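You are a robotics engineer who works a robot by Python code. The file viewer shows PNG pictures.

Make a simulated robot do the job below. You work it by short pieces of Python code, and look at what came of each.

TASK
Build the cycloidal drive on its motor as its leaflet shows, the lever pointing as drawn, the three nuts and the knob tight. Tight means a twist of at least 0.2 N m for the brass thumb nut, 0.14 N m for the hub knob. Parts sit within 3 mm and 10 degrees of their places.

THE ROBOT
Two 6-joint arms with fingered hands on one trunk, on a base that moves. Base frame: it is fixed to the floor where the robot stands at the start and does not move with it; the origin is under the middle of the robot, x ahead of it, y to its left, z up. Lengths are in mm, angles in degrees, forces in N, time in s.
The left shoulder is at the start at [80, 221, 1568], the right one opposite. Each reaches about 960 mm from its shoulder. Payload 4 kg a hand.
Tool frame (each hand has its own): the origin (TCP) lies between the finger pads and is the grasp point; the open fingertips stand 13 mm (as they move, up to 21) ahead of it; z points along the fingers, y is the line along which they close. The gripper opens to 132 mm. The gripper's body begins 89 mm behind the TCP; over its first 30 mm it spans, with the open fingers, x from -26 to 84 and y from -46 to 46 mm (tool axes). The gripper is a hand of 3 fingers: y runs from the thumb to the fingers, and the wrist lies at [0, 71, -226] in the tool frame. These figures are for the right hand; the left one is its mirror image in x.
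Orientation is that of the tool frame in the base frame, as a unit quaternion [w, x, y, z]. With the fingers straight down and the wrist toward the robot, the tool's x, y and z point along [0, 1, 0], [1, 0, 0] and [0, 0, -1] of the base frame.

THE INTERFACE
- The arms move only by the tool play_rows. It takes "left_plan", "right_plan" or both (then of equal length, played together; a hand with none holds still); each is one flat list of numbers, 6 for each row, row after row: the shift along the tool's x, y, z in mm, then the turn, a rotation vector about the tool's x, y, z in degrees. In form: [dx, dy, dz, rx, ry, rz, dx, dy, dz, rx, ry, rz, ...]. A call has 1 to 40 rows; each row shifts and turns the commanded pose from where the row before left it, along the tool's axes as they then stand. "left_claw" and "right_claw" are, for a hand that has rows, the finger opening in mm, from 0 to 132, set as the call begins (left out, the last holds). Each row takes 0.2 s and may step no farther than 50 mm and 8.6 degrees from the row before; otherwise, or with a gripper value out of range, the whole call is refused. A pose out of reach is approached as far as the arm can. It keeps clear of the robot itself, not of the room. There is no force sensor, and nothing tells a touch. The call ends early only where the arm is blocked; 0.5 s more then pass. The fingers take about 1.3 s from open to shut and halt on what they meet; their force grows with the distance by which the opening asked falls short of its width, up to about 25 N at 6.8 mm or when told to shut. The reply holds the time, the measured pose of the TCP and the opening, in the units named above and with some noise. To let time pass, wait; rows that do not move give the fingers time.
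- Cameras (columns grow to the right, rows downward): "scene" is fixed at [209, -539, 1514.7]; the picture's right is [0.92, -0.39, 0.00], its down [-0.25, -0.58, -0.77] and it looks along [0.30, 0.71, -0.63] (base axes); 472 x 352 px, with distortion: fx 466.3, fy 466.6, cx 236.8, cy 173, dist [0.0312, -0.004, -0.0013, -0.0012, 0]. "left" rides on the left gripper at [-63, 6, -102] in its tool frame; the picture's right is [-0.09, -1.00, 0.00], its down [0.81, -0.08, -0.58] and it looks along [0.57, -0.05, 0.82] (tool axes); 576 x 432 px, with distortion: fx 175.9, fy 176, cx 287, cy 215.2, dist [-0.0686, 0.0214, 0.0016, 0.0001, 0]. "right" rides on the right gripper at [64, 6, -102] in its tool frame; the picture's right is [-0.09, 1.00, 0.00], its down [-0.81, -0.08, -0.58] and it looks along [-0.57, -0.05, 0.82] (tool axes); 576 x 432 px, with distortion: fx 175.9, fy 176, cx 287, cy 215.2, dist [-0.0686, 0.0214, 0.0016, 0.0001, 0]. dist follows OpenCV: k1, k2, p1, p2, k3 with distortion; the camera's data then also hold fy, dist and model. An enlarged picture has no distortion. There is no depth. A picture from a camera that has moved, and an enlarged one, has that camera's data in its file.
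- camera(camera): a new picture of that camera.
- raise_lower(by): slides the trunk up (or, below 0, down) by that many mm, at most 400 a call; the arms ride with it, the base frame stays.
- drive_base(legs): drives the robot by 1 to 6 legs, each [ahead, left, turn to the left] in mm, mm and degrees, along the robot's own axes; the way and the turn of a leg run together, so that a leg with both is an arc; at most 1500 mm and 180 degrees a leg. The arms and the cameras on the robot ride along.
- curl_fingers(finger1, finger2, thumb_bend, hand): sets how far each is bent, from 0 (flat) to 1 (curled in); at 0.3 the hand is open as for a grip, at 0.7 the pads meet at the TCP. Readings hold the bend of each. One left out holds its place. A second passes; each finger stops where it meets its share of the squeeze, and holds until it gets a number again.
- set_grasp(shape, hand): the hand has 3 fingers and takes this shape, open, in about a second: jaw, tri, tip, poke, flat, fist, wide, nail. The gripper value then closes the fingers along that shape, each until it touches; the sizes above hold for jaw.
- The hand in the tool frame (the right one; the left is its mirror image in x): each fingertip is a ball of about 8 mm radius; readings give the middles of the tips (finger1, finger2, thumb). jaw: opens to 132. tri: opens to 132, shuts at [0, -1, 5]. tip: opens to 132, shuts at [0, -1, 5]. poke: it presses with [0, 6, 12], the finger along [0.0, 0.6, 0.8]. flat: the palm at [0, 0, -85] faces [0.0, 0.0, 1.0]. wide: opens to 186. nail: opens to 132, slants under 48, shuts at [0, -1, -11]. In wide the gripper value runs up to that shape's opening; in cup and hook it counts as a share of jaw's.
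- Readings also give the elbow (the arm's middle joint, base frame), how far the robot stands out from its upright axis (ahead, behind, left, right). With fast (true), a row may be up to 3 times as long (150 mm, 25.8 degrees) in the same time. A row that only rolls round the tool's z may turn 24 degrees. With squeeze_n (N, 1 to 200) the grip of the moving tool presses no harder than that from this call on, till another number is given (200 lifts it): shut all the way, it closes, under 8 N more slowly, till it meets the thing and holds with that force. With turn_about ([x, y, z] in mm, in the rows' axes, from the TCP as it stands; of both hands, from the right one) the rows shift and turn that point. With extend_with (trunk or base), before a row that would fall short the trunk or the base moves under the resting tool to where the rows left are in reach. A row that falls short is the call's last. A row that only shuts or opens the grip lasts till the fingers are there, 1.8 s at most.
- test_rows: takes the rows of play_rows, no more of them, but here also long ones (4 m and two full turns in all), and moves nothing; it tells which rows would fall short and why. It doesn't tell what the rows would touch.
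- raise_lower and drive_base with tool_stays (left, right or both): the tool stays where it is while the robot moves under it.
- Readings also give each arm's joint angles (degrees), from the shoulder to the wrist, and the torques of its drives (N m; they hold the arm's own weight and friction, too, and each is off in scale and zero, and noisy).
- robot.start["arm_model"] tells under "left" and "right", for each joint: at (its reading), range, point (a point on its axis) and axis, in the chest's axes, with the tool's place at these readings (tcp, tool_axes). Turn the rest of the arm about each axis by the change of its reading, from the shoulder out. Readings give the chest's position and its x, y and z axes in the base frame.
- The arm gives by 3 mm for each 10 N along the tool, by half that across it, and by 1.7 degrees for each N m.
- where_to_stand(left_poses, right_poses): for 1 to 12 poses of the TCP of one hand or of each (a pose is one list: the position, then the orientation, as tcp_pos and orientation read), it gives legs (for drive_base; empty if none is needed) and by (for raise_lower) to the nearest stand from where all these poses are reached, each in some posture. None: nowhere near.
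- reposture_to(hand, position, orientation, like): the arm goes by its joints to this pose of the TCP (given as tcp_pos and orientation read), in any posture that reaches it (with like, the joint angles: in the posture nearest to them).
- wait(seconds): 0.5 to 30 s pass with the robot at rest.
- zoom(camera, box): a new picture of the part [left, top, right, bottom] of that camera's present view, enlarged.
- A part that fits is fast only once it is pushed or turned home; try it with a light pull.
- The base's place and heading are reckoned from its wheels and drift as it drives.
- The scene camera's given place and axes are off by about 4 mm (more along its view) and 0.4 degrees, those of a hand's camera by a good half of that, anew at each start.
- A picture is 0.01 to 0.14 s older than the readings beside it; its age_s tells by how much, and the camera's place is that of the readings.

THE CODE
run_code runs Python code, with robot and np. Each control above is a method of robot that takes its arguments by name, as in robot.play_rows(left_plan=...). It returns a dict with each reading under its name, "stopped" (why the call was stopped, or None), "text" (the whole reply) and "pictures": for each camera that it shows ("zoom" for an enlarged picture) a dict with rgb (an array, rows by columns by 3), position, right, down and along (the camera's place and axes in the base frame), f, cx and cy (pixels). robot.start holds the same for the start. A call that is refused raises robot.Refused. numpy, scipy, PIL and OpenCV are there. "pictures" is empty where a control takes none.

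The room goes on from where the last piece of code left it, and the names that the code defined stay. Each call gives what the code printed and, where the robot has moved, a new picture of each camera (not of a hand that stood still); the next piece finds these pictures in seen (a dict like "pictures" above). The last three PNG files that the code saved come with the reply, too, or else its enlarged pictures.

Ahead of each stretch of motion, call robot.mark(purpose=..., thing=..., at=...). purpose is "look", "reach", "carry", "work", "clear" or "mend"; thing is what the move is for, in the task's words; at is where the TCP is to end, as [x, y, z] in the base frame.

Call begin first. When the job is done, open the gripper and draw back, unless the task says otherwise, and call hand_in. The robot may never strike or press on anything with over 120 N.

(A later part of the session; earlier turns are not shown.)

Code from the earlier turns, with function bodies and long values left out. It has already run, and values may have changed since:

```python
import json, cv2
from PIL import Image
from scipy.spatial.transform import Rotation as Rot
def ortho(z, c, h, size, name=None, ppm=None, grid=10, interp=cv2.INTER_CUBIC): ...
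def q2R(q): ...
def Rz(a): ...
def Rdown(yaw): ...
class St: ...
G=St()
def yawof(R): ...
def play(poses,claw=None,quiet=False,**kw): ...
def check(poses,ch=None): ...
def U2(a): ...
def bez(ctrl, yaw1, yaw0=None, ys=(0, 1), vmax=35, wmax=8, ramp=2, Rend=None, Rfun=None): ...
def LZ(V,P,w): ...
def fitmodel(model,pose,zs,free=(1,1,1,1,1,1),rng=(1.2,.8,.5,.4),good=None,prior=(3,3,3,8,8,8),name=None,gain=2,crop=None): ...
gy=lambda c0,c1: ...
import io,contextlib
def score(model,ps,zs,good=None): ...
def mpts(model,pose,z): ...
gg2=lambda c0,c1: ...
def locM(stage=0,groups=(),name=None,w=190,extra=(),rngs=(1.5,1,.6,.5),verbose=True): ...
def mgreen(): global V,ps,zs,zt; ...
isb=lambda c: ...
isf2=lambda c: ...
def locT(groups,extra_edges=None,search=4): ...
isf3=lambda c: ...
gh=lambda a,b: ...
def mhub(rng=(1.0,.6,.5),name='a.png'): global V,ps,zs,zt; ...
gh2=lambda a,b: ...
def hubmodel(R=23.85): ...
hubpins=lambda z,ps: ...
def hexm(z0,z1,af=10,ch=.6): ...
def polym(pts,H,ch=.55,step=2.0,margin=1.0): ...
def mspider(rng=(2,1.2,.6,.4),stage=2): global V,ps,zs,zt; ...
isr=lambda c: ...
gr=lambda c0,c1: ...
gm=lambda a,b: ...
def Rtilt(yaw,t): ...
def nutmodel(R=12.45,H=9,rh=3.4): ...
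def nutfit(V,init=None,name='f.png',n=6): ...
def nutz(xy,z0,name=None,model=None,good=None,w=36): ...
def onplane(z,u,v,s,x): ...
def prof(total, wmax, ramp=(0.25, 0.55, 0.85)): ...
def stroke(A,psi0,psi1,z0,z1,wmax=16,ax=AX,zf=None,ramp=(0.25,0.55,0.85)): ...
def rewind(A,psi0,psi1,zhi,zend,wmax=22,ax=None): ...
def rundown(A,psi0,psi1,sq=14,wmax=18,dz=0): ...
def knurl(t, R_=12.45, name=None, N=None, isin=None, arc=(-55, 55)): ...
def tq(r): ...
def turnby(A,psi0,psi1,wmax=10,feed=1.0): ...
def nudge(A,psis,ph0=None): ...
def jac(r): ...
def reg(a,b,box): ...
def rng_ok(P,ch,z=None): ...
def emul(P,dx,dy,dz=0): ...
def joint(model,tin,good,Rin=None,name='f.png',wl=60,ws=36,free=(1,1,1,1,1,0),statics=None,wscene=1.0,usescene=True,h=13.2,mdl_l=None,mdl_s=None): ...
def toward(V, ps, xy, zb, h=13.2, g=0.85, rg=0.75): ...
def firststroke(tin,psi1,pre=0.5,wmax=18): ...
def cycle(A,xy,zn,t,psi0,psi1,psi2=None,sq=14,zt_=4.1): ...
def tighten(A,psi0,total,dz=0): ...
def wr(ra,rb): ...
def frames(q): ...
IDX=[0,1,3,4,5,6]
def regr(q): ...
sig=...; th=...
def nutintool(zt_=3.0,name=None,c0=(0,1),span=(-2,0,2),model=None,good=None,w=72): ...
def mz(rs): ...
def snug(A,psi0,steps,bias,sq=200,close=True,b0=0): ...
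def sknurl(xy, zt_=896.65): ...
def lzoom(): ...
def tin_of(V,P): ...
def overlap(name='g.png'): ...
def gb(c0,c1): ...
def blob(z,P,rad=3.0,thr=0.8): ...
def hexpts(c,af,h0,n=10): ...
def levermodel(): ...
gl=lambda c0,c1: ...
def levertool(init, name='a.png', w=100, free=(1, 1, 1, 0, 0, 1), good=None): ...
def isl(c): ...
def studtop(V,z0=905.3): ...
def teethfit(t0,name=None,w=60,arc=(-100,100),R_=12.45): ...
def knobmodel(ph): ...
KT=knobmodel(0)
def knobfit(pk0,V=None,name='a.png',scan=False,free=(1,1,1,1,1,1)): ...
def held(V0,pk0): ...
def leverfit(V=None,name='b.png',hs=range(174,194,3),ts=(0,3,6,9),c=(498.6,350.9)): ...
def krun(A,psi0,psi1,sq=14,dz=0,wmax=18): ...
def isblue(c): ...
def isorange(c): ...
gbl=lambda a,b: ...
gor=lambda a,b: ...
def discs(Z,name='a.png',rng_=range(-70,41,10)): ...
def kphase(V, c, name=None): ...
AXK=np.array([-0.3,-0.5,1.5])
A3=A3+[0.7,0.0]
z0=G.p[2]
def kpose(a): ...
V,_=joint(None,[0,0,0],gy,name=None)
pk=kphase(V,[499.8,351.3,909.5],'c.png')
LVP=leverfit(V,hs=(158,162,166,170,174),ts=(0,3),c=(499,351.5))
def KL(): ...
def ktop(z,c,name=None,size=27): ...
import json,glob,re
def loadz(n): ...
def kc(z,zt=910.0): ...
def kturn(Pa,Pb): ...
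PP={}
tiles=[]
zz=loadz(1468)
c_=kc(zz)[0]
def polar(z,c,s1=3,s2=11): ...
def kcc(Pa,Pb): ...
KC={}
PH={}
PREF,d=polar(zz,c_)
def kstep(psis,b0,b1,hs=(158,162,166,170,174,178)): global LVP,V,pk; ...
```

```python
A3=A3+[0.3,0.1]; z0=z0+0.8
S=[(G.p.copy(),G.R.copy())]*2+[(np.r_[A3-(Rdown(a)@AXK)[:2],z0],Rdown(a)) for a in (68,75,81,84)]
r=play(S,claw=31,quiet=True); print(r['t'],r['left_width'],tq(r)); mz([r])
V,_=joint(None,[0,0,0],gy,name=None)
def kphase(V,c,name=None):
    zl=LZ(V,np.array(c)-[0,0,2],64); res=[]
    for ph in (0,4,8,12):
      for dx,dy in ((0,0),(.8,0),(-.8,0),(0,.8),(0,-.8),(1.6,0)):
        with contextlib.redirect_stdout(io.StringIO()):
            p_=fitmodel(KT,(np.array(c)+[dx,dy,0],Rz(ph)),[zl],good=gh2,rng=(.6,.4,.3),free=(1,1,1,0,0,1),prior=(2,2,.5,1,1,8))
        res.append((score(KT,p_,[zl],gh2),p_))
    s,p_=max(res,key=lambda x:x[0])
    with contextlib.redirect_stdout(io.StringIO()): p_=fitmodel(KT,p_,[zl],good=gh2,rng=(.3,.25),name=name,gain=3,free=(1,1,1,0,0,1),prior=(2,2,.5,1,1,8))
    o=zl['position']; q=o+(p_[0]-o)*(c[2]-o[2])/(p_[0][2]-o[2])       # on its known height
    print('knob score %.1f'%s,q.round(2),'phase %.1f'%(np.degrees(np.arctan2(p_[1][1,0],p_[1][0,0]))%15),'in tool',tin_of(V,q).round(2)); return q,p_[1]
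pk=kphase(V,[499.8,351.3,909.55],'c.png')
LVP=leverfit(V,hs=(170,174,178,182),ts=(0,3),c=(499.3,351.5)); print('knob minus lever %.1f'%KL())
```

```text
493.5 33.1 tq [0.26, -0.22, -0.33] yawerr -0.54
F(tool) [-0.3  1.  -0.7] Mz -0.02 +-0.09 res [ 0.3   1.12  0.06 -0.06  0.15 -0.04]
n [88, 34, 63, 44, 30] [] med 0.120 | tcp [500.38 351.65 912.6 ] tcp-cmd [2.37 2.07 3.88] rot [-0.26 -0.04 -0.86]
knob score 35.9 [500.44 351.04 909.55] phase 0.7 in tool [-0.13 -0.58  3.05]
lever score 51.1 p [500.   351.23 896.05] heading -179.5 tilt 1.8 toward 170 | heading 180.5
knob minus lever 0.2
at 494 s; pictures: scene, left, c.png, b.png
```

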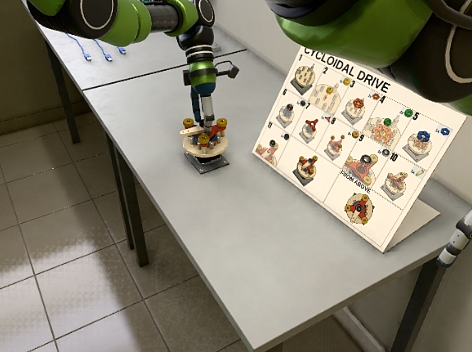

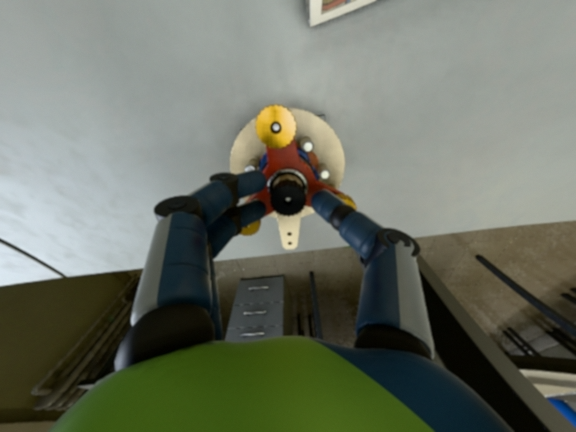

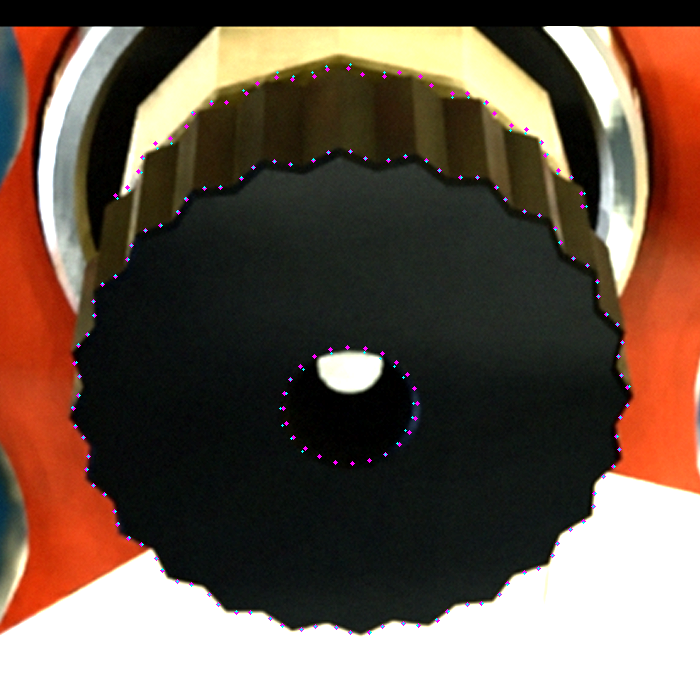

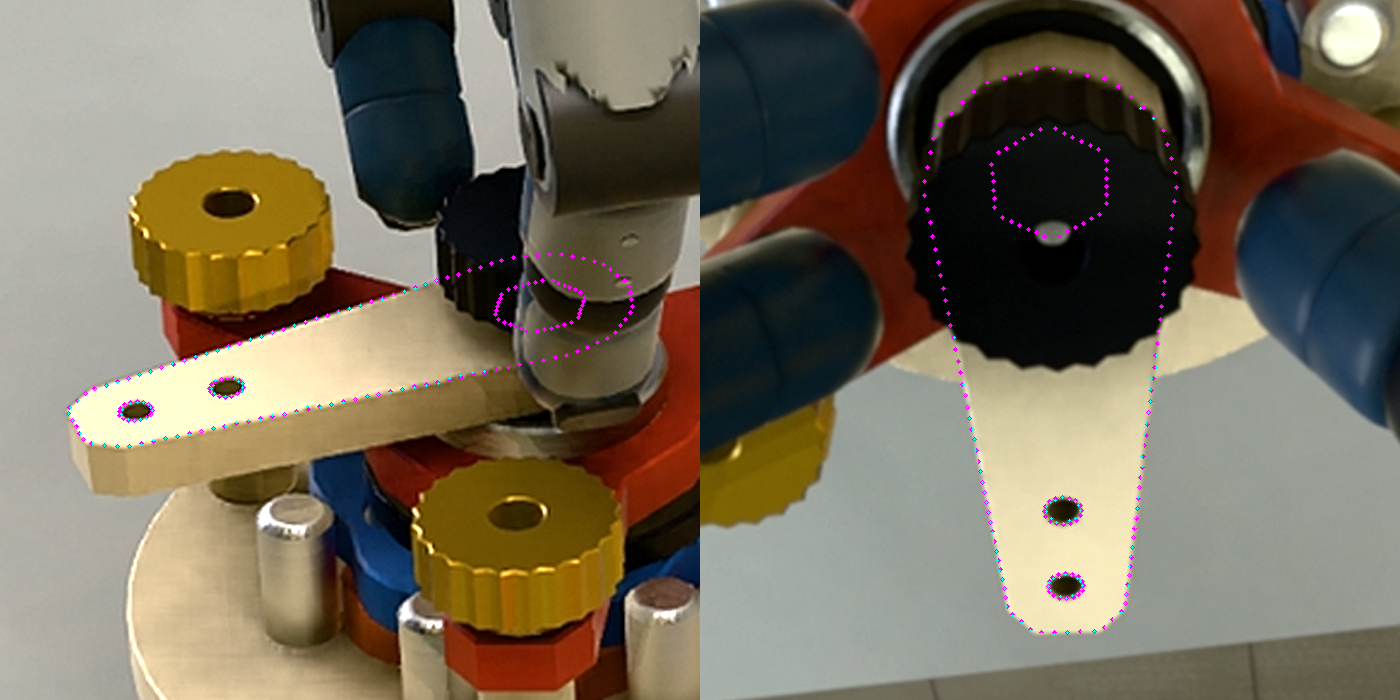

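```python
def kread(hs):
    global V,pk,LVP
    V,_=joint(None,[0,0,0],gy,name=None)
    pk=kphase(V,[500.0,351.3,909.6],'c.png')
    LVP=leverfit(V,hs=hs,ts=(0,3),c=(499.3,351.5)); print('knob minus lever %.1f'%KL())
    return np.degrees(np.arctan2(LVP[1][1,0],LVP[1][0,0]))%360
def kp(a,b): return (np.r_[A3-(Rdown(a)@(AXK+[b,0,0]))[:2],z0],Rdown(a))
z0=z0-0.3
S=[kp(84,0.4)]*2+[kp(a,0.4) for a in (82,78.5,75.5,74)]
r=play(S,claw=0,squeeze_n=20,quiet=True); print(r['t'],r['left_width'],r['left_fingertips'],tq(r)); mz([r])
Lh=kread((166,170,174,178))
```

```text
496.1 18.4 [[-12.0, 14.6, 4.7], [12.0, 15.8, 5.3], [-0.6, -16.9, 2.6]] tq [-0.09, -0.05, -0.3] yawerr -0.33
F(tool) [0.4 2.3 0.7] Mz -0.03 +-0.09 res [ 1.08  0.8   0.21 -0.38  0.39 -0.01]
n [70, 36, 86, 56, 80] [] med 0.116 | tcp [499.99 351.54 911.95] tcp-cmd [1.51 2.04 3.54] rot [-0.2   0.1  -0.63]
knob score 23.6 [499.24 352.92 909.6 ] phase 9.4 in tool [1.12 1.12 2.35]
lever score 50.7 p [499.23 352.63 896.63] heading 175.5 tilt 2.5 toward 134 | heading 175.5
knob minus lever 13.9
at 496 s; pictures: scene, left, c.png, b.png
```

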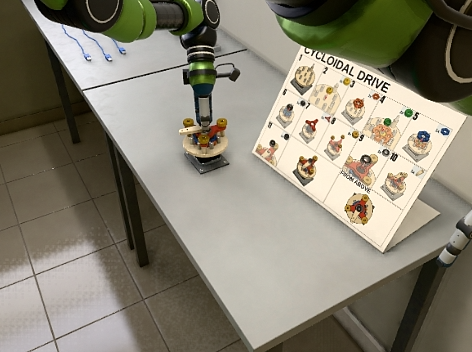

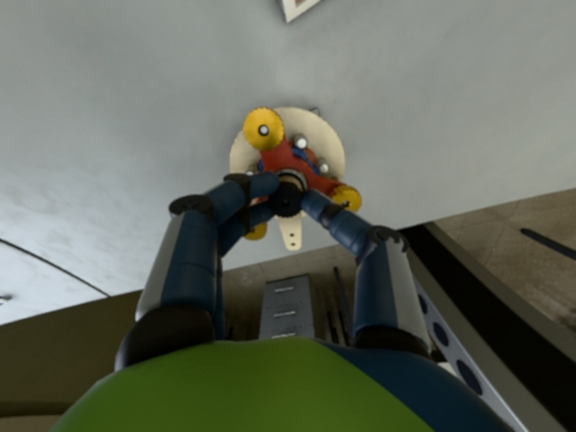

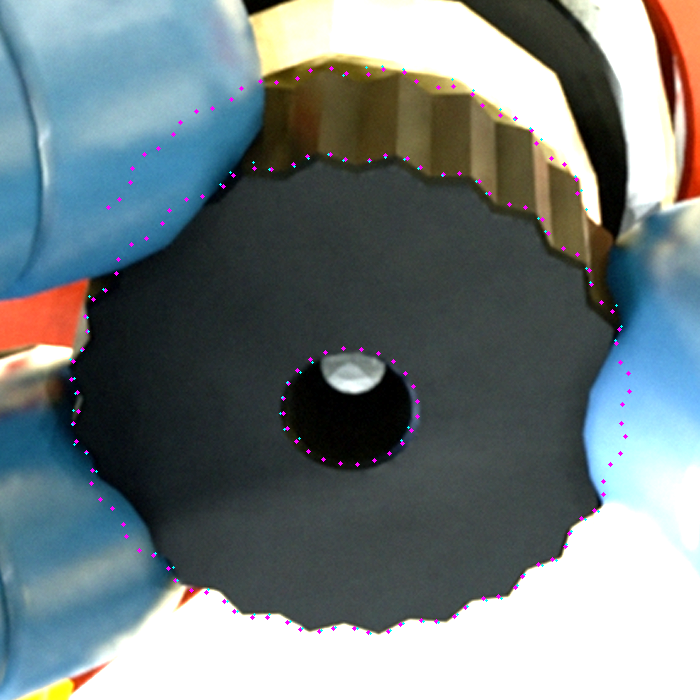

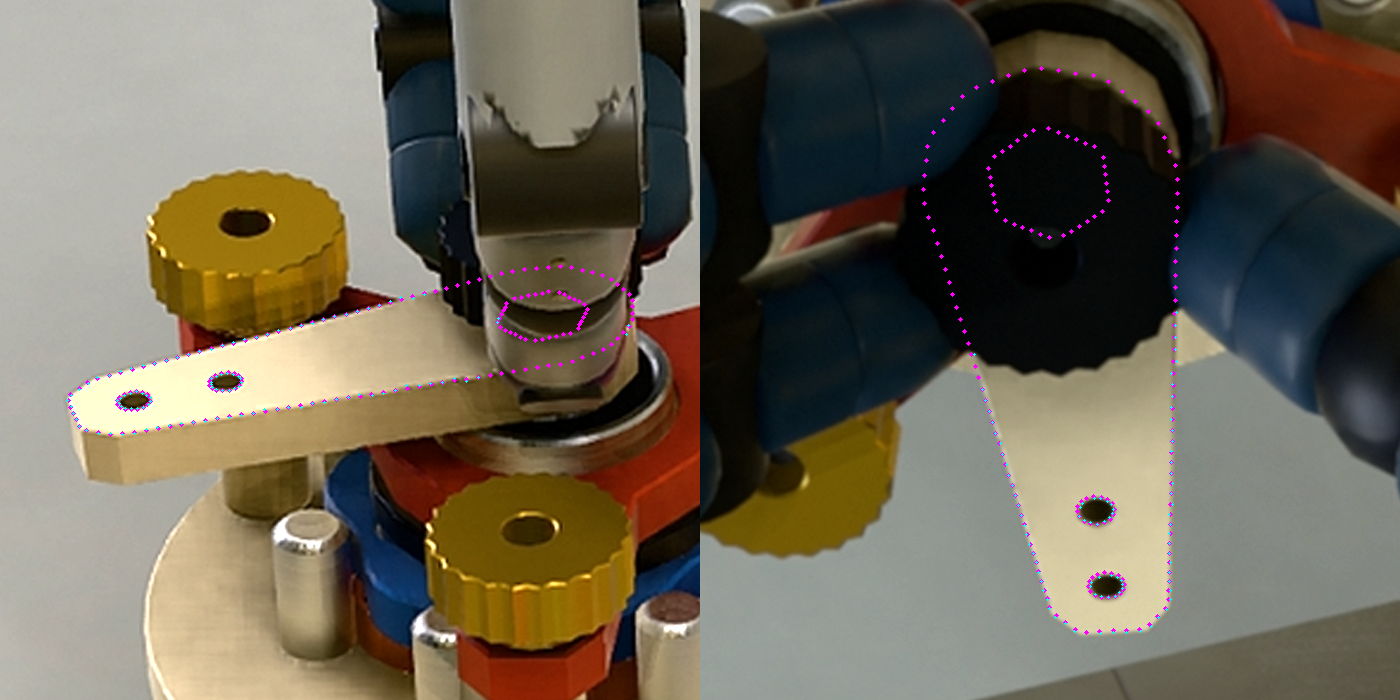

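```python
S=[kp(a,0.4) for a in (72,69,66.3,65)]
r=play(S,squeeze_n=200,quiet=True); print(r['t'],r['left_width'],r['left_fingertips'],tq(r)); mz([r])
Lh=kread((162,166,170,174))
```

```text
497.1 18.9 [[-12.0, 14.2, 3.7], [12.0, 15.8, 5.3], [0.0, -15.7, 2.9]] tq [0.22, 0.22, -0.43] yawerr 0.18
F(tool) [-2.1  2.7 -0.4] Mz -0.10 +-0.09 res [-1.19  2.45  1.65 -0.03  0.7  -0.14]
n [63, 42, 82, 90, 101] [] med 0.106 | tcp [500.8  351.34 911.85] tcp-cmd [2.25 1.88 3.44] rot [-0.08  0.23 -0.21]
knob score 26.2 [499.81 352.85 909.6 ] phase 1.8 in tool [1.54 0.95 2.26]
lever score 49.7 p [499.97 352.88 896.56] heading 173.9 tilt 2.6 toward 113 | heading 173.9
knob minus lever 7.9
at 497 s; pictures: scene, left, c.png, b.png
```

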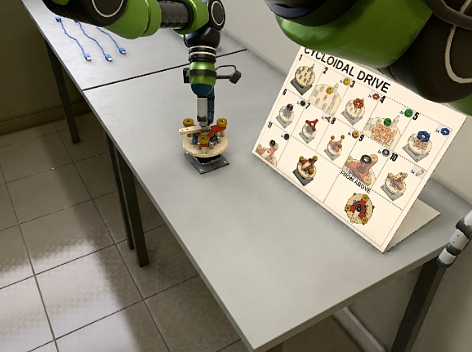

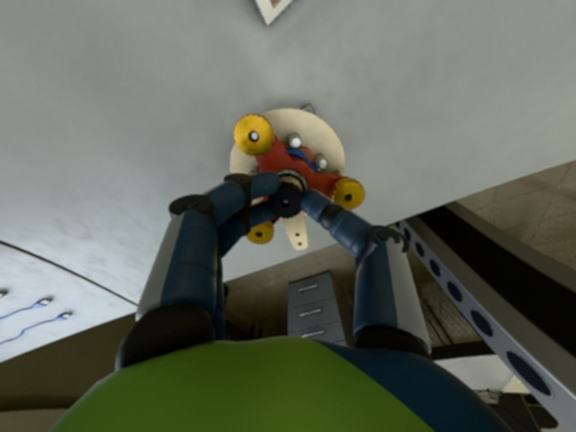

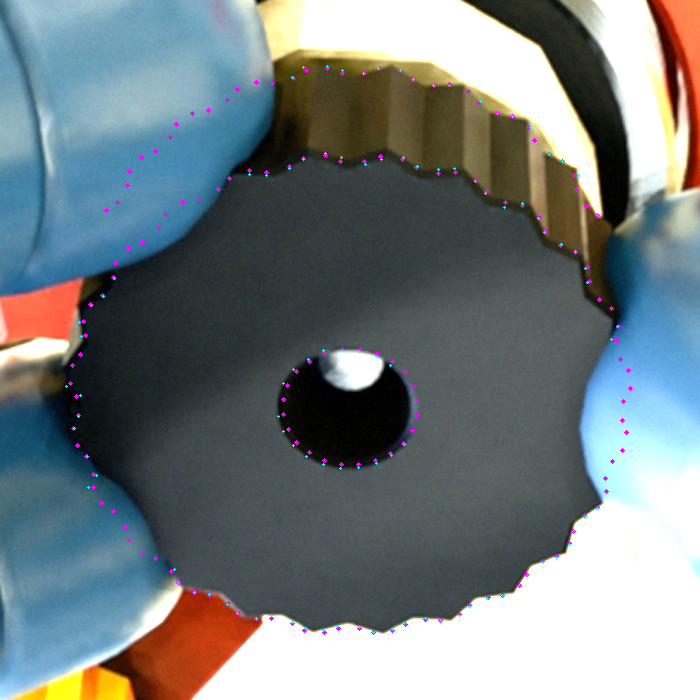

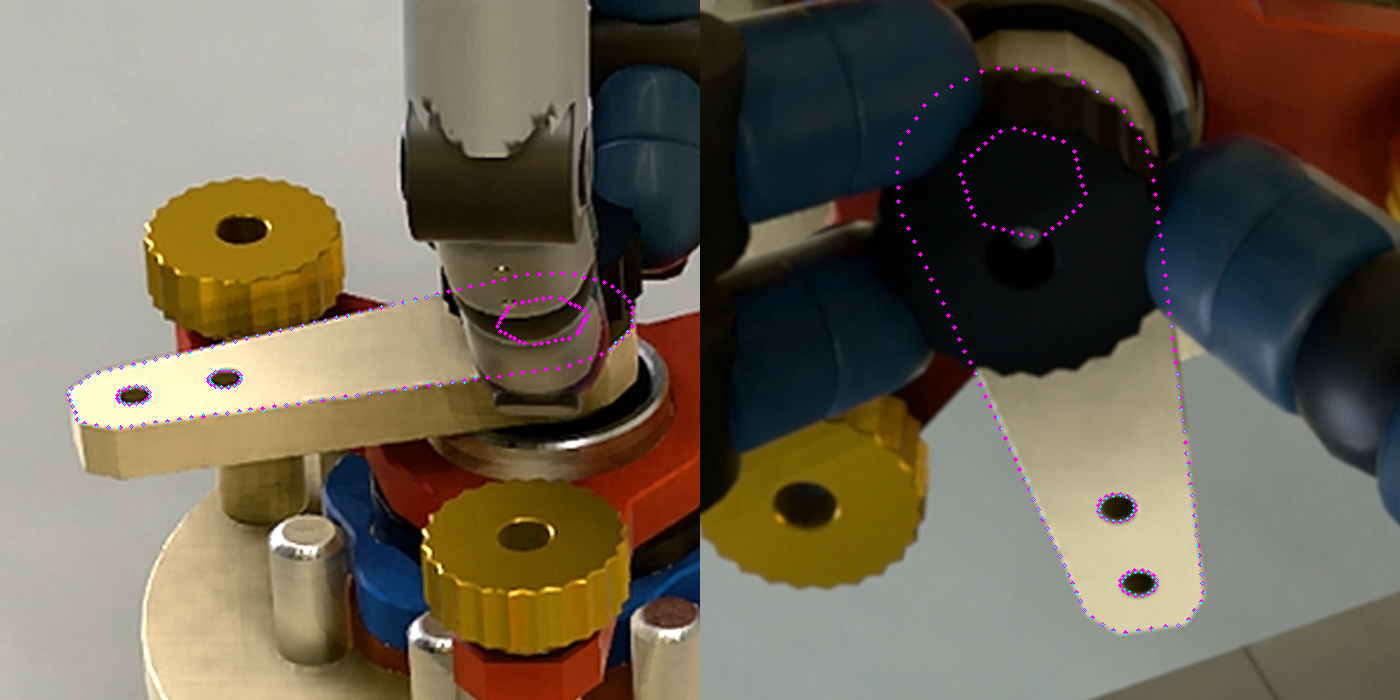

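```python
S=[kp(a,0.2) for a in (63,60,57.3,56)]
r=play(S,quiet=True); print(r['t'],r['left_width'],r['left_fingertips'],tq(r)); mz([r])
Lh=kread((162,166,170,174))
```

```text
498.3 19.0 [[-12.0, 15.4, 4.1], [12.0, 15.8, 5.3], [0.0, -15.7, 2.9]] tq [-0.13, -0.04, -0.44] yawerr -0.19
F(tool) [ 0.1  3.1 -1.6] Mz -0.26 +-0.09 res [ 0.07  2.95  1.   -0.34  0.48 -0.15]
n [59, 49, 102, 110, 118] [] med 0.117 | tcp [500.05 351.29 911.87] tcp-cmd [1.6  1.77 3.46] rot [-0.08  0.   -0.54]
knob score 26.6 [499.62 352.9  909.6 ] phase 9.8 in tool [1.27 1.08 2.27]
lever score 48.9 p [499.82 352.8  896.72] heading 172.8 tilt 3.1 toward 117 | heading 172.8
knob minus lever 2.0
at 498 s; pictures: scene, left, c.png, b.png
```

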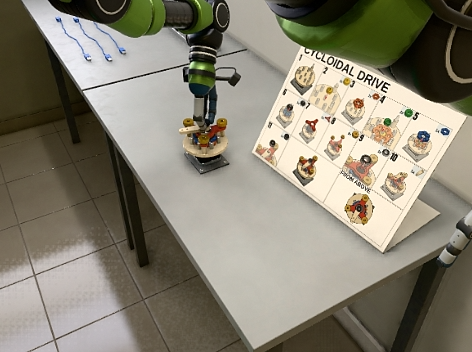

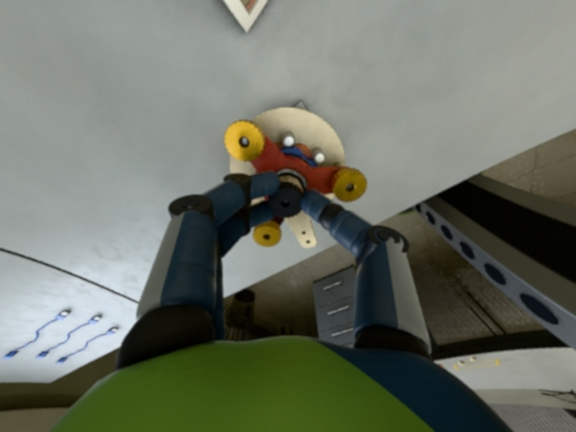

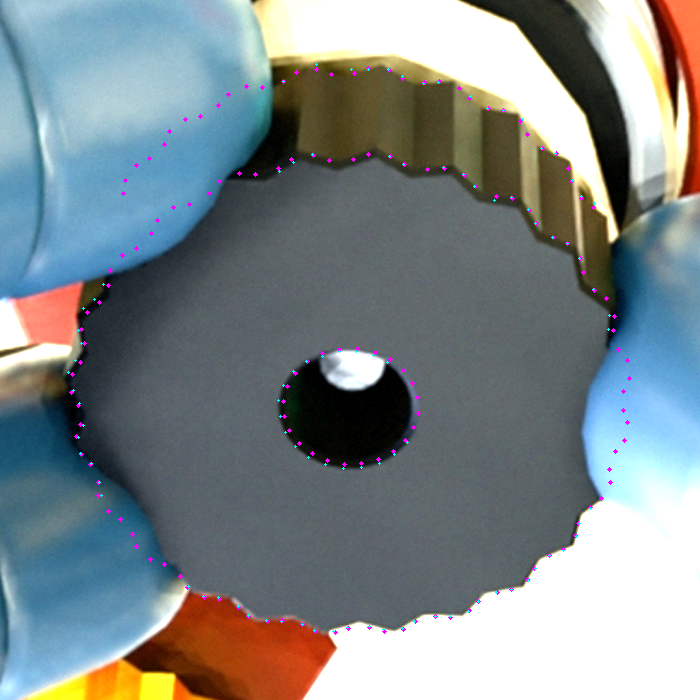

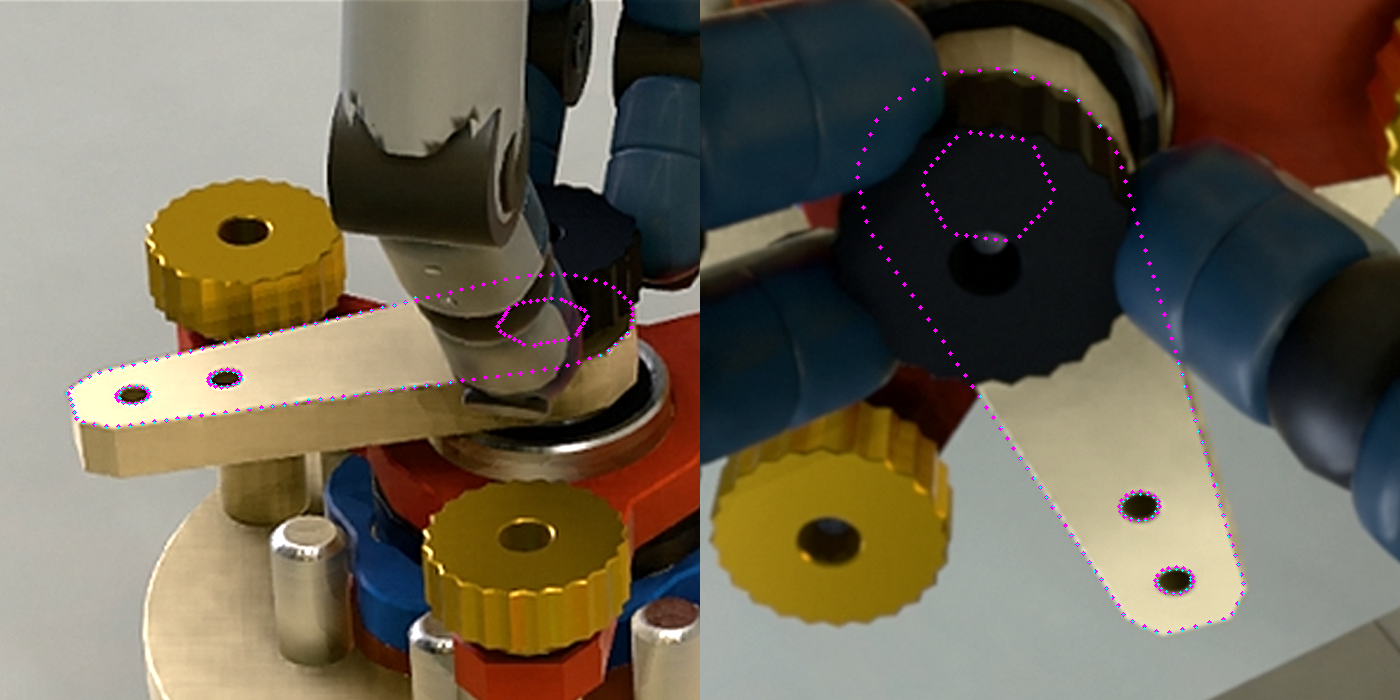

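```python
z0=z0+1.5
S=[(G.p.copy(),G.R.copy())]*2+[(np.r_[A3-(Rdown(a)@AXK)[:2],z],Rdown(a)) for a,z in ((59,z0-.7),(66,z0),(74,z0),(82,z0),(89,z0),(92,z0))]
r=play(S,claw=31,quiet=True); print(r['t'],r['left_width'],tq(r)); mz([r])
Lh=kread((170,174,178,182))
pk2=knobfit((np.r_[pk[0][:2],909.5],pk[1]),V,name='a.png')[1]
```

```text
501.3 31.8 tq [0.28, -0.28, -0.34] yawerr -0.51
F(tool) [-0.2  0.4 -0.6] Mz -0.08 +-0.09 res [-0.25  0.38  0.84 -0.07  0.04 -0.05]
n [76, 32, 60, 24, 18] [] med 0.106 | tcp [499.6  352.   912.87] tcp-cmd [1.67 2.46 2.95] rot [-0.25 -0.1  -0.64]
knob score 36.8 [500.28 351.37 909.6 ] phase 0.4 in tool [-0.66 -0.64  3.27]
lever score 49.9 p [499.84 351.31 896.1 ] heading 176.2 tilt 1.6 toward 173 | heading 176.2
knob minus lever 4.2
score 64.1 p [500.25 351.36 909.46] heading 0.7 tilt 0.6 toward 2 bottom [500.12 351.35 896.46] in tool [-0.63 -0.65  3.42]
at 501 s; pictures: scene, left, c.png, b.png, a.png
```

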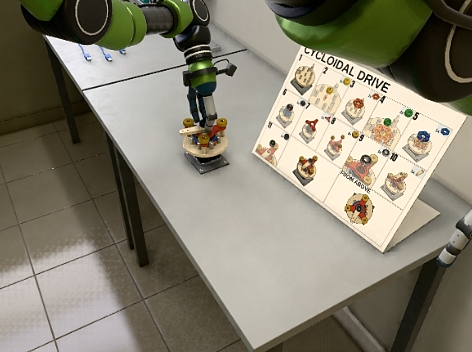

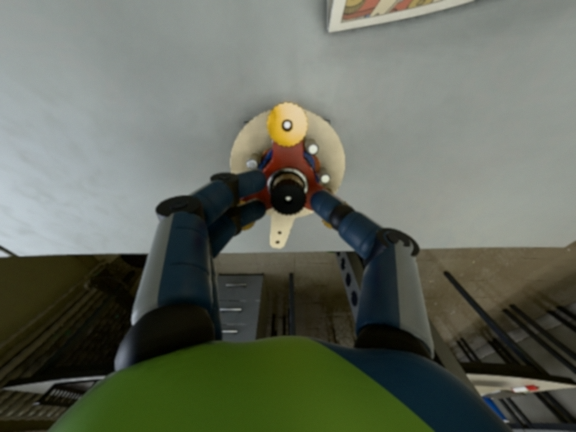

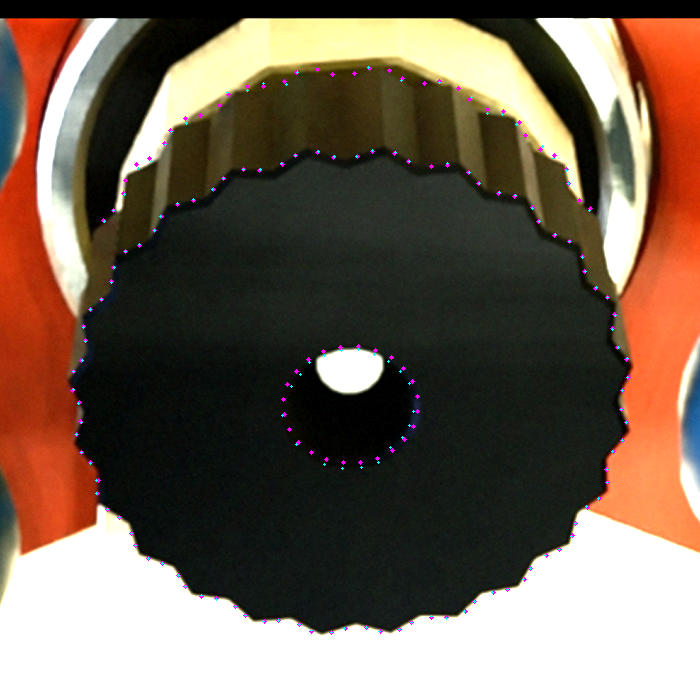

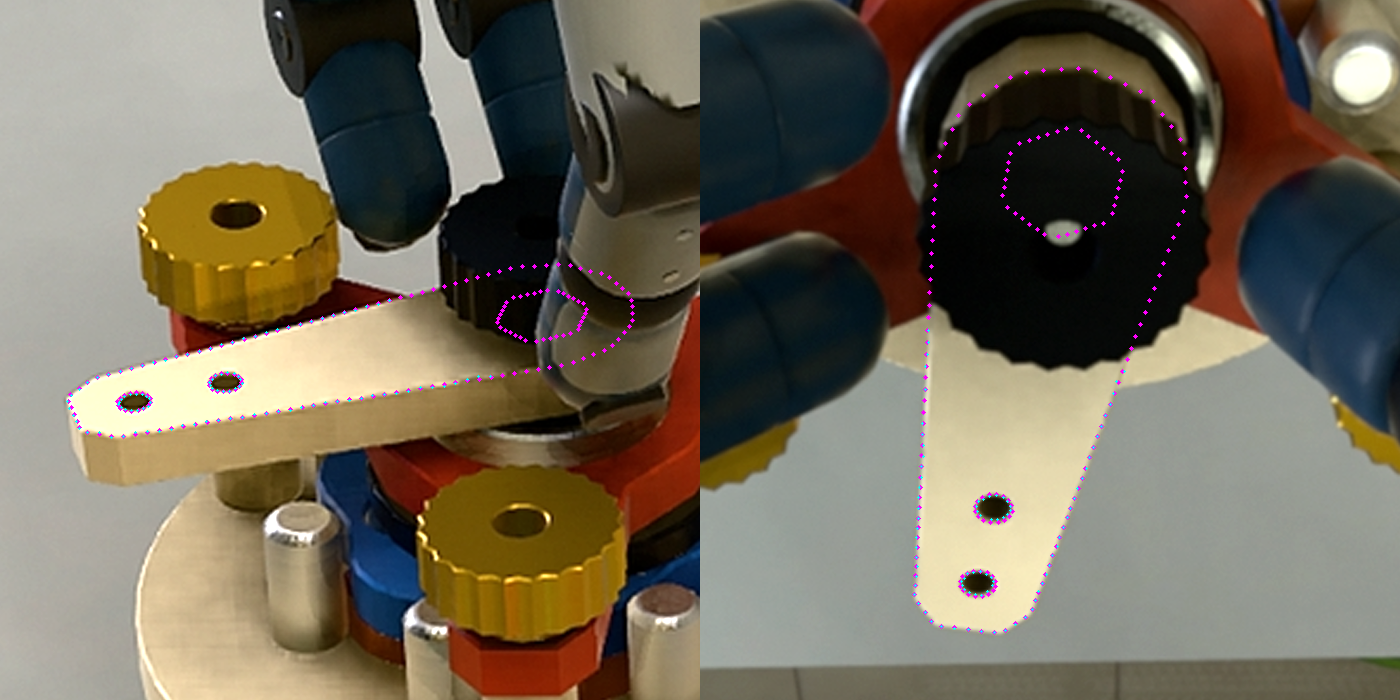

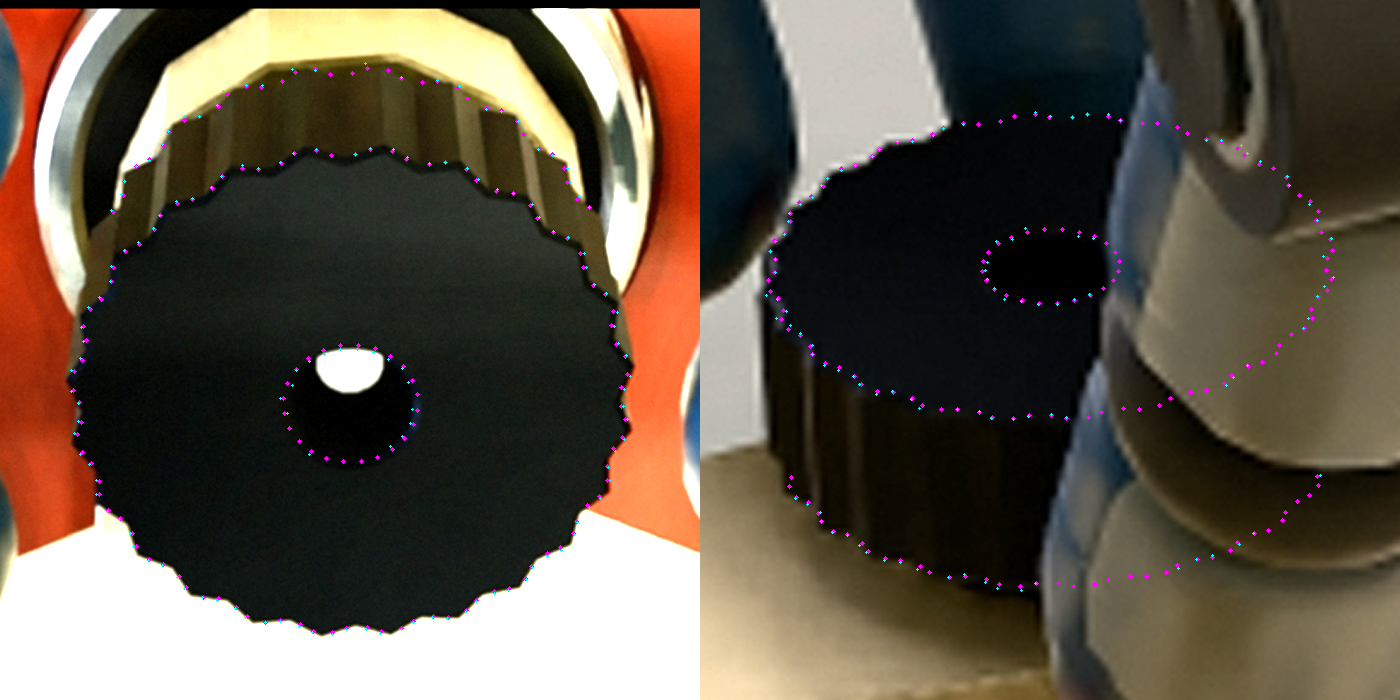

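```python
S=[kp(92,0.9)]*2+[kp(a,0.9) for a in (90,86.5,83,80.5,79)]
r=play(S,claw=0,squeeze_n=200,quiet=True); print(r['t'],r['left_width'],r['left_fingertips'],tq(r)); mz([r])
Lh=kread((166,170,174,178))
psi=79
def ph_(): return np.degrees(np.arctan2(pk[1][1,0],pk[1][0,0]))%15
for i in range(2):
    if Lh<163 or r['left_width']<15 or abs(tin_of(V,pk[0])[0])>2.6: break
    k0,l0=ph_(),Lh
    S=[kp(psi-a,0.7) for a in (2,5.5,8.5,10)]; psi-=10
    r=play(S,quiet=True); print('--',r['t'],psi,r['left_width'],r['left_fingertips'],tq(r)); mz([r])
    Lh=kread((162,166,170,174)); dk=(k0-ph_()+2)%15-2; print('   knob turned %.1f lever %.1f'%(dk,l0-Lh))
    if dk-(l0-Lh)<2: break
```

```text
503.9 18.5 [[-11.6, 15.6, 4.8], [11.9, 15.1, 3.9], [-0.1, -16.7, 2.7]] tq [0.27, -0.04, -0.53] yawerr -0.48
F(tool) [-1.3  2.  -1.6] Mz -0.18 +-0.09 res [-0.06  2.59  0.89 -0.04  0.37 -0.24]
n [73, 24, 68, 36, 65] [] med 0.114 | tcp [500.04 351.96 912.08] tcp-cmd [1.11 2.53 2.16] rot [-0.19  0.16 -0.65]
knob score 27.7 [499.98 352.6  909.6 ] phase 10.8 in tool [0.18 0.62 2.48]
lever score 51.2 p [499.92 352.27 896.84] heading 172.5 tilt 2.6 toward 116 | heading 172.5
knob minus lever 3.3
-- 504.9 69 18.1 [[-11.6, 15.6, 4.8], [11.6, 15.4, 4.2], [-0.1, -16.7, 2.7]] tq [0.1, -0.14, -0.42] yawerr 0.02
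F(tool) [-0.5  2.5 -3.1] Mz -0.15 +-0.09 res [ 0.04  3.14  1.78 -0.17  0.32 -0.13]
n [67, 40, 91, 70, 94] [] med 0.105 | tcp [500.15 352.22 912.48] tcp-cmd [1.35 2.85 2.56] rot [-0.21  0.16 -0.23]
knob score 27.5 [500.03 352.66 909.6 ] phase 9.6 in tool [0.27 0.38 2.88]
lever score 50.9 p [499.96 352.44 896.86] heading 171.8 tilt 2.7 toward 114 | heading 171.8
knob minus lever 2.8
   knob turned 1.3 lever 0.7
at 505 s; pictures: scene, left, c.png, b.png
```

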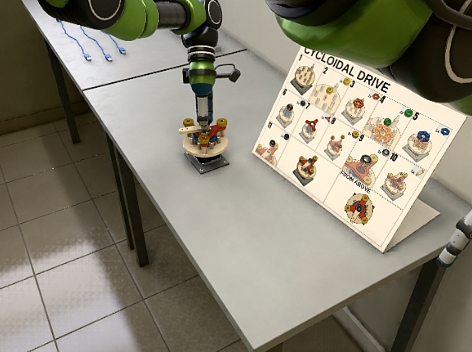

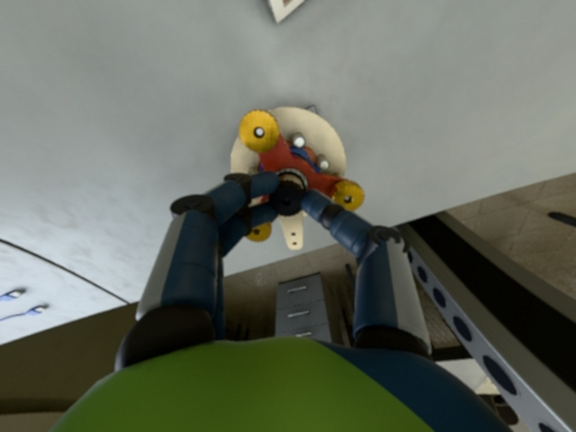

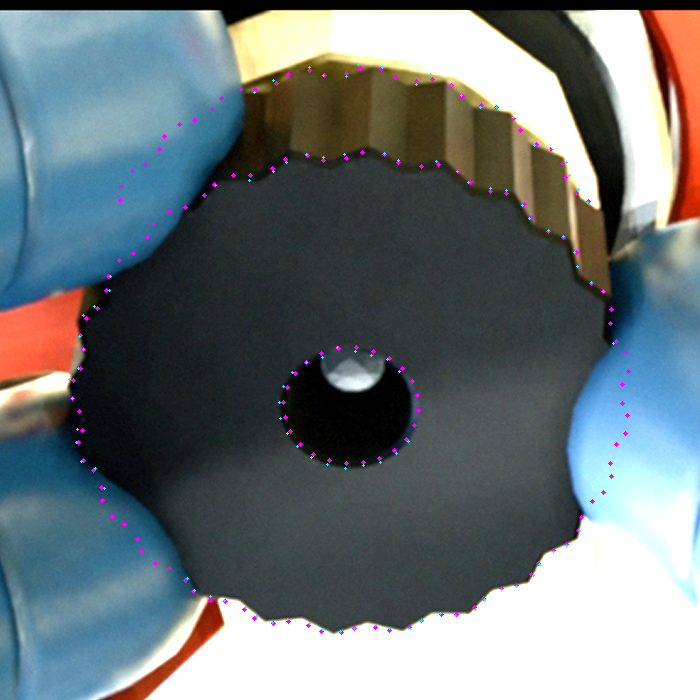

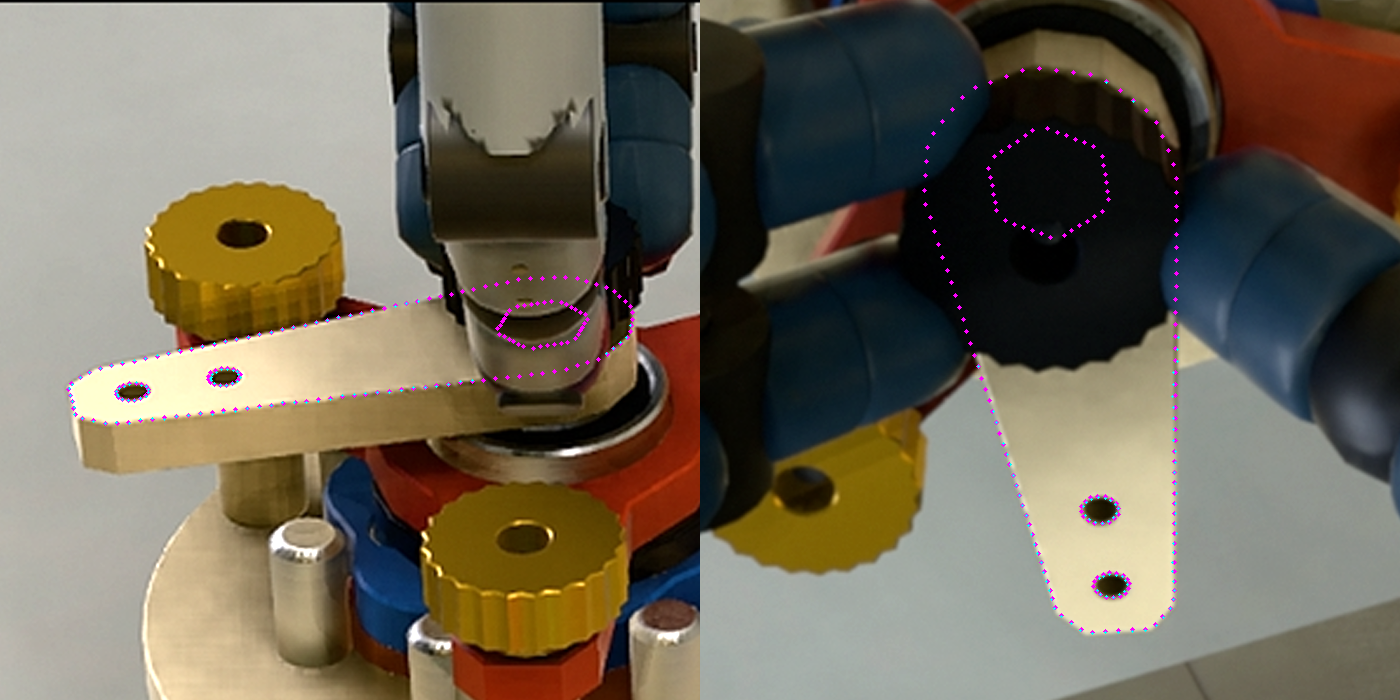

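```python
print(sig,IDX,th.round(3))
def wrench(L):
    r_=L['r']; Y,J=regr(np.array(r_['left_joint angles'])); res=np.array(r_['left_joint torques'])[IDX]-np.hstack([Y,np.eye(6)])@th
    s=np.hypot(sig,[.1,.15,.15,.03,.03,.02]); A_=np.vstack([J/s[:,None],np.diag([1/50,1/50,1/50,1/.1,1/.1,1/2])]); C_=np.linalg.inv(A_.T@A_); w=C_@A_.T@np.r_[res/s,np.zeros(6)]
    return L['R'].T@w[:3],w[5],C_[5,5]**.5,res
for L in G.log:
    r_=L['r']
    if (175<r_['t']<190 or 255<r_['t']<268 or 330<r_['t']<374 or r_['t']>472) and L['p'][2]>890:
        F,m_,s_,res=wrench(L)
        print(r_['t'],'w',r_['left_width'],L['p'].round(0),round(yawof(L['R'])),'yawerr %.2f'%np.degrees(Rot.from_matrix(q2R(r_['left_orientation'])@L['R'].T).as_rotvec())[2],'F',F.round(1),'Mz %.2f+-%.2f'%(m_,s_))
```

```text
[0.42 0.55 0.57 0.09 0.11 0.07] [0, 1, 3, 4, 5, 6] [ -0.    -3.6    0.28  -0.01  -0.    18.79   7.49  17.96   0.37   5.62   3.25  12.49   3.94   7.39   0.25   3.52  21.14  -0.56  -2.33   2.92  19.01
  -1.28  -0.96   3.3    0.85 -14.51  -9.29  -0.18   0.18  -0.27]
176.0 w 18.9 [544. 356. 902.] 136 yawerr -0.32 F [ 0.5  5.9 -4.5] Mz -0.04+-0.09
177.8 w 18.5 [544. 356. 902.] 83 yawerr -0.57 F [-1.4  5.5 -3.1] Mz 0.06+-0.09
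180.1 w 19.0 [543. 357. 902.] 16 yawerr 0.19 F [ 1.   4.7 -2.1] Mz -0.21+-0.09
181.1 w 19.0 [543. 358. 902.] 6 yawerr 0.25 F [ 1.1  4.  -2.7] Mz -0.26+-0.09
182.0 w 18.7 [543. 358. 902.] -6 yawerr 0.18 F [ 2.6  2.8 -3.3] Mz -0.39+-0.09
183.4 w 18.7 [543. 358. 902.] -29 yawerr 0.19 F [-3.4  1.9 -3.8] Mz -0.09+-0.09
184.5 w 25.4 [543. 358. 902.] -29 yawerr -0.32 F [-0.1  0.  -0.9] Mz -0.06+-0.09
185.9 w 25.5 [542. 357. 901.] -29 yawerr -0.32 F [-1.6 -1.5 -0.8] Mz -0.03+-0.09
187.5 w 19.7 [542. 357. 901.] -41 yawerr 0.03 F [ 1.4  1.3 -3.8] Mz -0.17+-0.09
188.8 w 19.9 [542. 357. 901.] -60 yawerr 0.27 F [ 0.5  0.9 -1.5] Mz -0.31+-0.09
258.9 w 19.8 [467. 388. 898.] 15 yawerr 0.02 F [-2.2  3.6 -1.1] Mz -0.27+-0.09
260.3 w 19.6 [467. 388. 898.] -5 yawerr 0.06 F [-0.1  1.9 -1.9] Mz -0.27+-0.09
261.2 w 19.6 [467. 388. 898.] -17 yawerr -0.09 F [-3.6  0.2 -4.3] Mz -0.11+-0.09
262.7 w 25.5 [467. 388. 898.] -17 yawerr -0.15 F [-0.6 -0.5 -0.8] Mz -0.06+-0.09
263.4 w 25.8 [466. 386. 898.] -17 yawerr -0.15 F [-2.   1.  -1.5] Mz 0.02+-0.09
264.9 w 21.8 [467. 387. 898.] -30 yawerr -0.41 F [ 0.3 -0.7 -3. ] Mz -0.15+-0.09
265.9 w 20.4 [467. 387. 904.] -30 yawerr -0.41 F [-0.4  0.3 -5. ] Mz -0.15+-0.09
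333.8 w 16.7 [478. 307. 900.] -18 yawerr 0.02 F [-1.7  5.4  0.5] Mz -0.26+-0.09
334.9 w 16.3 [479. 308. 900.] -31 yawerr -0.28 F [-4.2  3.2 -3.4] Mz -0.02+-0.09
337.3 w 28.8 [479. 308. 900.] -31 yawerr -0.69 F [ 0.4  0.2 -1.9] Mz -0.19+-0.09
339.4 w 19.5 [477. 306. 900.] -44 yawerr -0.20 F [-6.7  2.8 -6. ] Mz -0.15+-0.09
340.4 w 18.5 [475. 305. 900.] -57 yawerr -0.01 F [-4.9  1.6 -3. ] Mz -0.04+-0.09
344.9 w 31.6 [544. 358. 906.] -76 yawerr -0.67 F [0.3 0.6 0.1] Mz -0.17+-0.09
346.0 w 31.6 [543. 356. 897.] -76 yawerr -0.67 F [ 0.9 -0.6  0.8] Mz 0.05+-0.09
347.4 w 18.1 [542. 358. 897.] -76 yawerr -0.67 F [ 0.3  1.4 -2.7] Mz -0.02+-0.09
348.3 w 18.1 [542. 358. 897.] -76 yawerr -0.67 F [ 0.7  1.7 -1.8] Mz -0.03+-0.09
349.3 w 16.7 [541. 358. 897.] -89 yawerr 0.03 F [1.4 2.1 0.3] Mz -0.21+-0.09
350.5 w 16.6 [540. 358. 897.] -99 yawerr -0.29 F [-1.3  4.5 -2.6] Mz -0.01+-0.09
355.8 w 31.5 [467. 387. 906.] 45 yawerr -0.43 F [ 0.2  0.9 -1.1] Mz 0.08+-0.09
356.8 w 31.5 [466. 385. 898.] 45 yawerr -0.65 F [ 0.   1.3 -2.1] Mz -0.06+-0.09
359.2 w 17.5 [466. 383. 898.] 32 yawerr -0.41 F [-1.7  5.4  1.3] Mz -0.09+-0.09
360.2 w 16.9 [466. 385. 898.] 22 yawerr 0.02 F [1.7 5.2 0.1] Mz -0.11+-0.09
361.2 w 16.9 [465. 386. 898.] 11 yawerr 0.28 F [4.6 5.2 1.9] Mz -0.25+-0.09
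367.4 w 33.2 [480. 307. 907.] 165 yawerr -0.69 F [-0.2  0.  -0.4] Mz -0.05+-0.09
368.4 w 33.2 [480. 306. 898.] 165 yawerr -0.69 F [-0.4 -0.5  1.5] Mz -0.01+-0.09
371.1 w 18.1 [481. 308. 898.] 152 yawerr -0.41 F [-3.1  3.5  0. ] Mz -0.10+-0.09
372.2 w 16.2 [479. 306. 898.] 140 yawerr -0.46 F [ 4.7  4.8 -1.3] Mz -0.16+-0.09
473.4 w 25.5 [498. 351. 912.] -158 yawerr -0.56 F [ 0.5 -0.2  0.3] Mz -0.12+-0.11
476.6 w 18.8 [497. 350. 910.] 80 yawerr -0.21 F [-0.5  1.7  1.2] Mz -0.22+-0.09
478.0 w 23.5 [497. 350. 909.] 80 yawerr -0.44 F [-0.2  1.4 -1.2] Mz 0.04+-0.09
478.8 w 23.5 [497. 350. 908.] 80 yawerr -0.44 F [-0.4  1.6  0.1] Mz 0.02+-0.09
480.7 w 17.9 [497. 350. 908.] 64 yawerr -0.13 F [-0.9 -0.7 -1.8] Mz -0.19+-0.09
482.5 w 17.8 [497. 350. 908.] 57 yawerr -0.24 F [-0.1 -2.6 -3.1] Mz -0.21+-0.09
484.7 w 20.9 [496. 349. 908.] 77 yawerr -0.78 F [-0.3 -0.1 -1.4] Mz 0.11+-0.09
486.4 w 29.8 [497. 349. 908.] 92 yawerr -0.62 F [-0.3  0.7 -0.6] Mz 0.08+-0.09
489.2 w 16.8 [498. 350. 908.] 68 yawerr -0.49 F [-2.4  3.1 -0.6] Mz -0.02+-0.09
490.2 w 17.4 [499. 349. 908.] 64 yawerr -0.15 F [-5.2  3.6 -0.1] Mz -0.05+-0.09
493.5 w 33.1 [498. 350. 909.] 84 yawerr -0.54 F [-0.3  1.  -0.7] Mz -0.02+-0.09
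496.1 w 18.4 [498. 350. 908.] 74 yawerr -0.33 F [0.4 2.3 0.7] Mz -0.03+-0.09
497.1 w 18.9 [499. 349. 908.] 65 yawerr 0.18 F [-2.1  2.7 -0.4] Mz -0.10+-0.09
498.3 w 19.0 [498. 350. 908.] 56 yawerr -0.19 F [ 0.1  3.1 -1.6] Mz -0.26+-0.09
501.3 w 31.8 [498. 350. 910.] 92 yawerr -0.51 F [-0.2  0.4 -0.6] Mz -0.08+-0.09
503.9 w 18.5 [499. 349. 910.] 79 yawerr -0.48 F [-1.3  2.  -1.6] Mz -0.18+-0.09
504.9 w 18.1 [499. 349. 910.] 69 yawerr 0.02 F [-0.5  2.5 -3.1] Mz -0.15+-0.09
at 505 s; pictures: none, as the robot has not moved
```

```python
HC2=np.array([499.6,351.3]); OF=np.array([2.0,2.4,3.0])
def fork(th_,s,z): return (np.r_[HC2+s*U2(th_)[:2],z]-OF,Rdown(th_-90+0.8))
p=G.p.copy(); R0=G.R.copy()
lift=[(p,R0),(p,R0),(p+[0,0,2.5],R0),(p+[0,0,7],R0)]
tg=fork(178.5,66,900.5)
sv=(G.p.copy(),G.R.copy()); G.p,G.R=lift[-1]
path=bez([[p[0]-12,p[1]+1.5,p[2]+14],[tg[0][0]-1,tg[0][1],p[2]+16],[tg[0][0],tg[0][1],p[2]+4],tg[0]],yawof(tg[1]),ys=(0.0,0.6),vmax=13,wmax=6,ramp=2,Rend=tg[1])
G.p,G.R=sv
print(np.array([np.r_[q+OF,yawof(R)] for q,R in lift+path]).round(1)); ok=check(lift+path)
n1=np.array([471.18,388.3]); mn=[]
for q,R in lift+path:
    for tip in ([-12,23,5.5],[12,23,5.5]):
        for off_,rad in (([0,0,0],8.5),([0,0,10],2),([5,1,10.5],1.5),([-5,1,10.5],1.5),([0,10,-9],8.5),([0,19,-17],10)):
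            P_=q+OF+R@(np.array(tip)+off_); dh=np.linalg.norm(P_[:2]-n1)-12.8; dv=P_[2]-896.6
            mn.append((np.hypot(max(dh,0),max(dv,0)))-rad)
print('clearance to the nut',min(mn))
```

```text
[[500.8 351.8 912.9  69. ]
 [500.8 351.8 912.9  69. ]
 [500.8 351.8 915.4  69. ]
 [500.8 351.8 919.9  69. ]
 [497.2 352.1 921.4  69.5]
 [489.6 352.4 923.2  71.9]
 [477.8 352.7 924.6  76.7]
 [466.  352.9 924.8  81.9]
 [454.3 353.  923.7  86.7]
 [443.  353.  920.3  89.3]
 [434.9 353.  912.2  89.3]
 [433.7 353.  904.4  89.3]
 [433.6 353.  900.5  89.3]]
13 rows; q min [  37.   17.    0.   38.   21. -109.   31.] max [  44.   32.    0.   62.   29. -104.   48.] jump 5.0
clearance to the nut 6.001570039353567
at 505 s; pictures: none, as the robot has not moved
```

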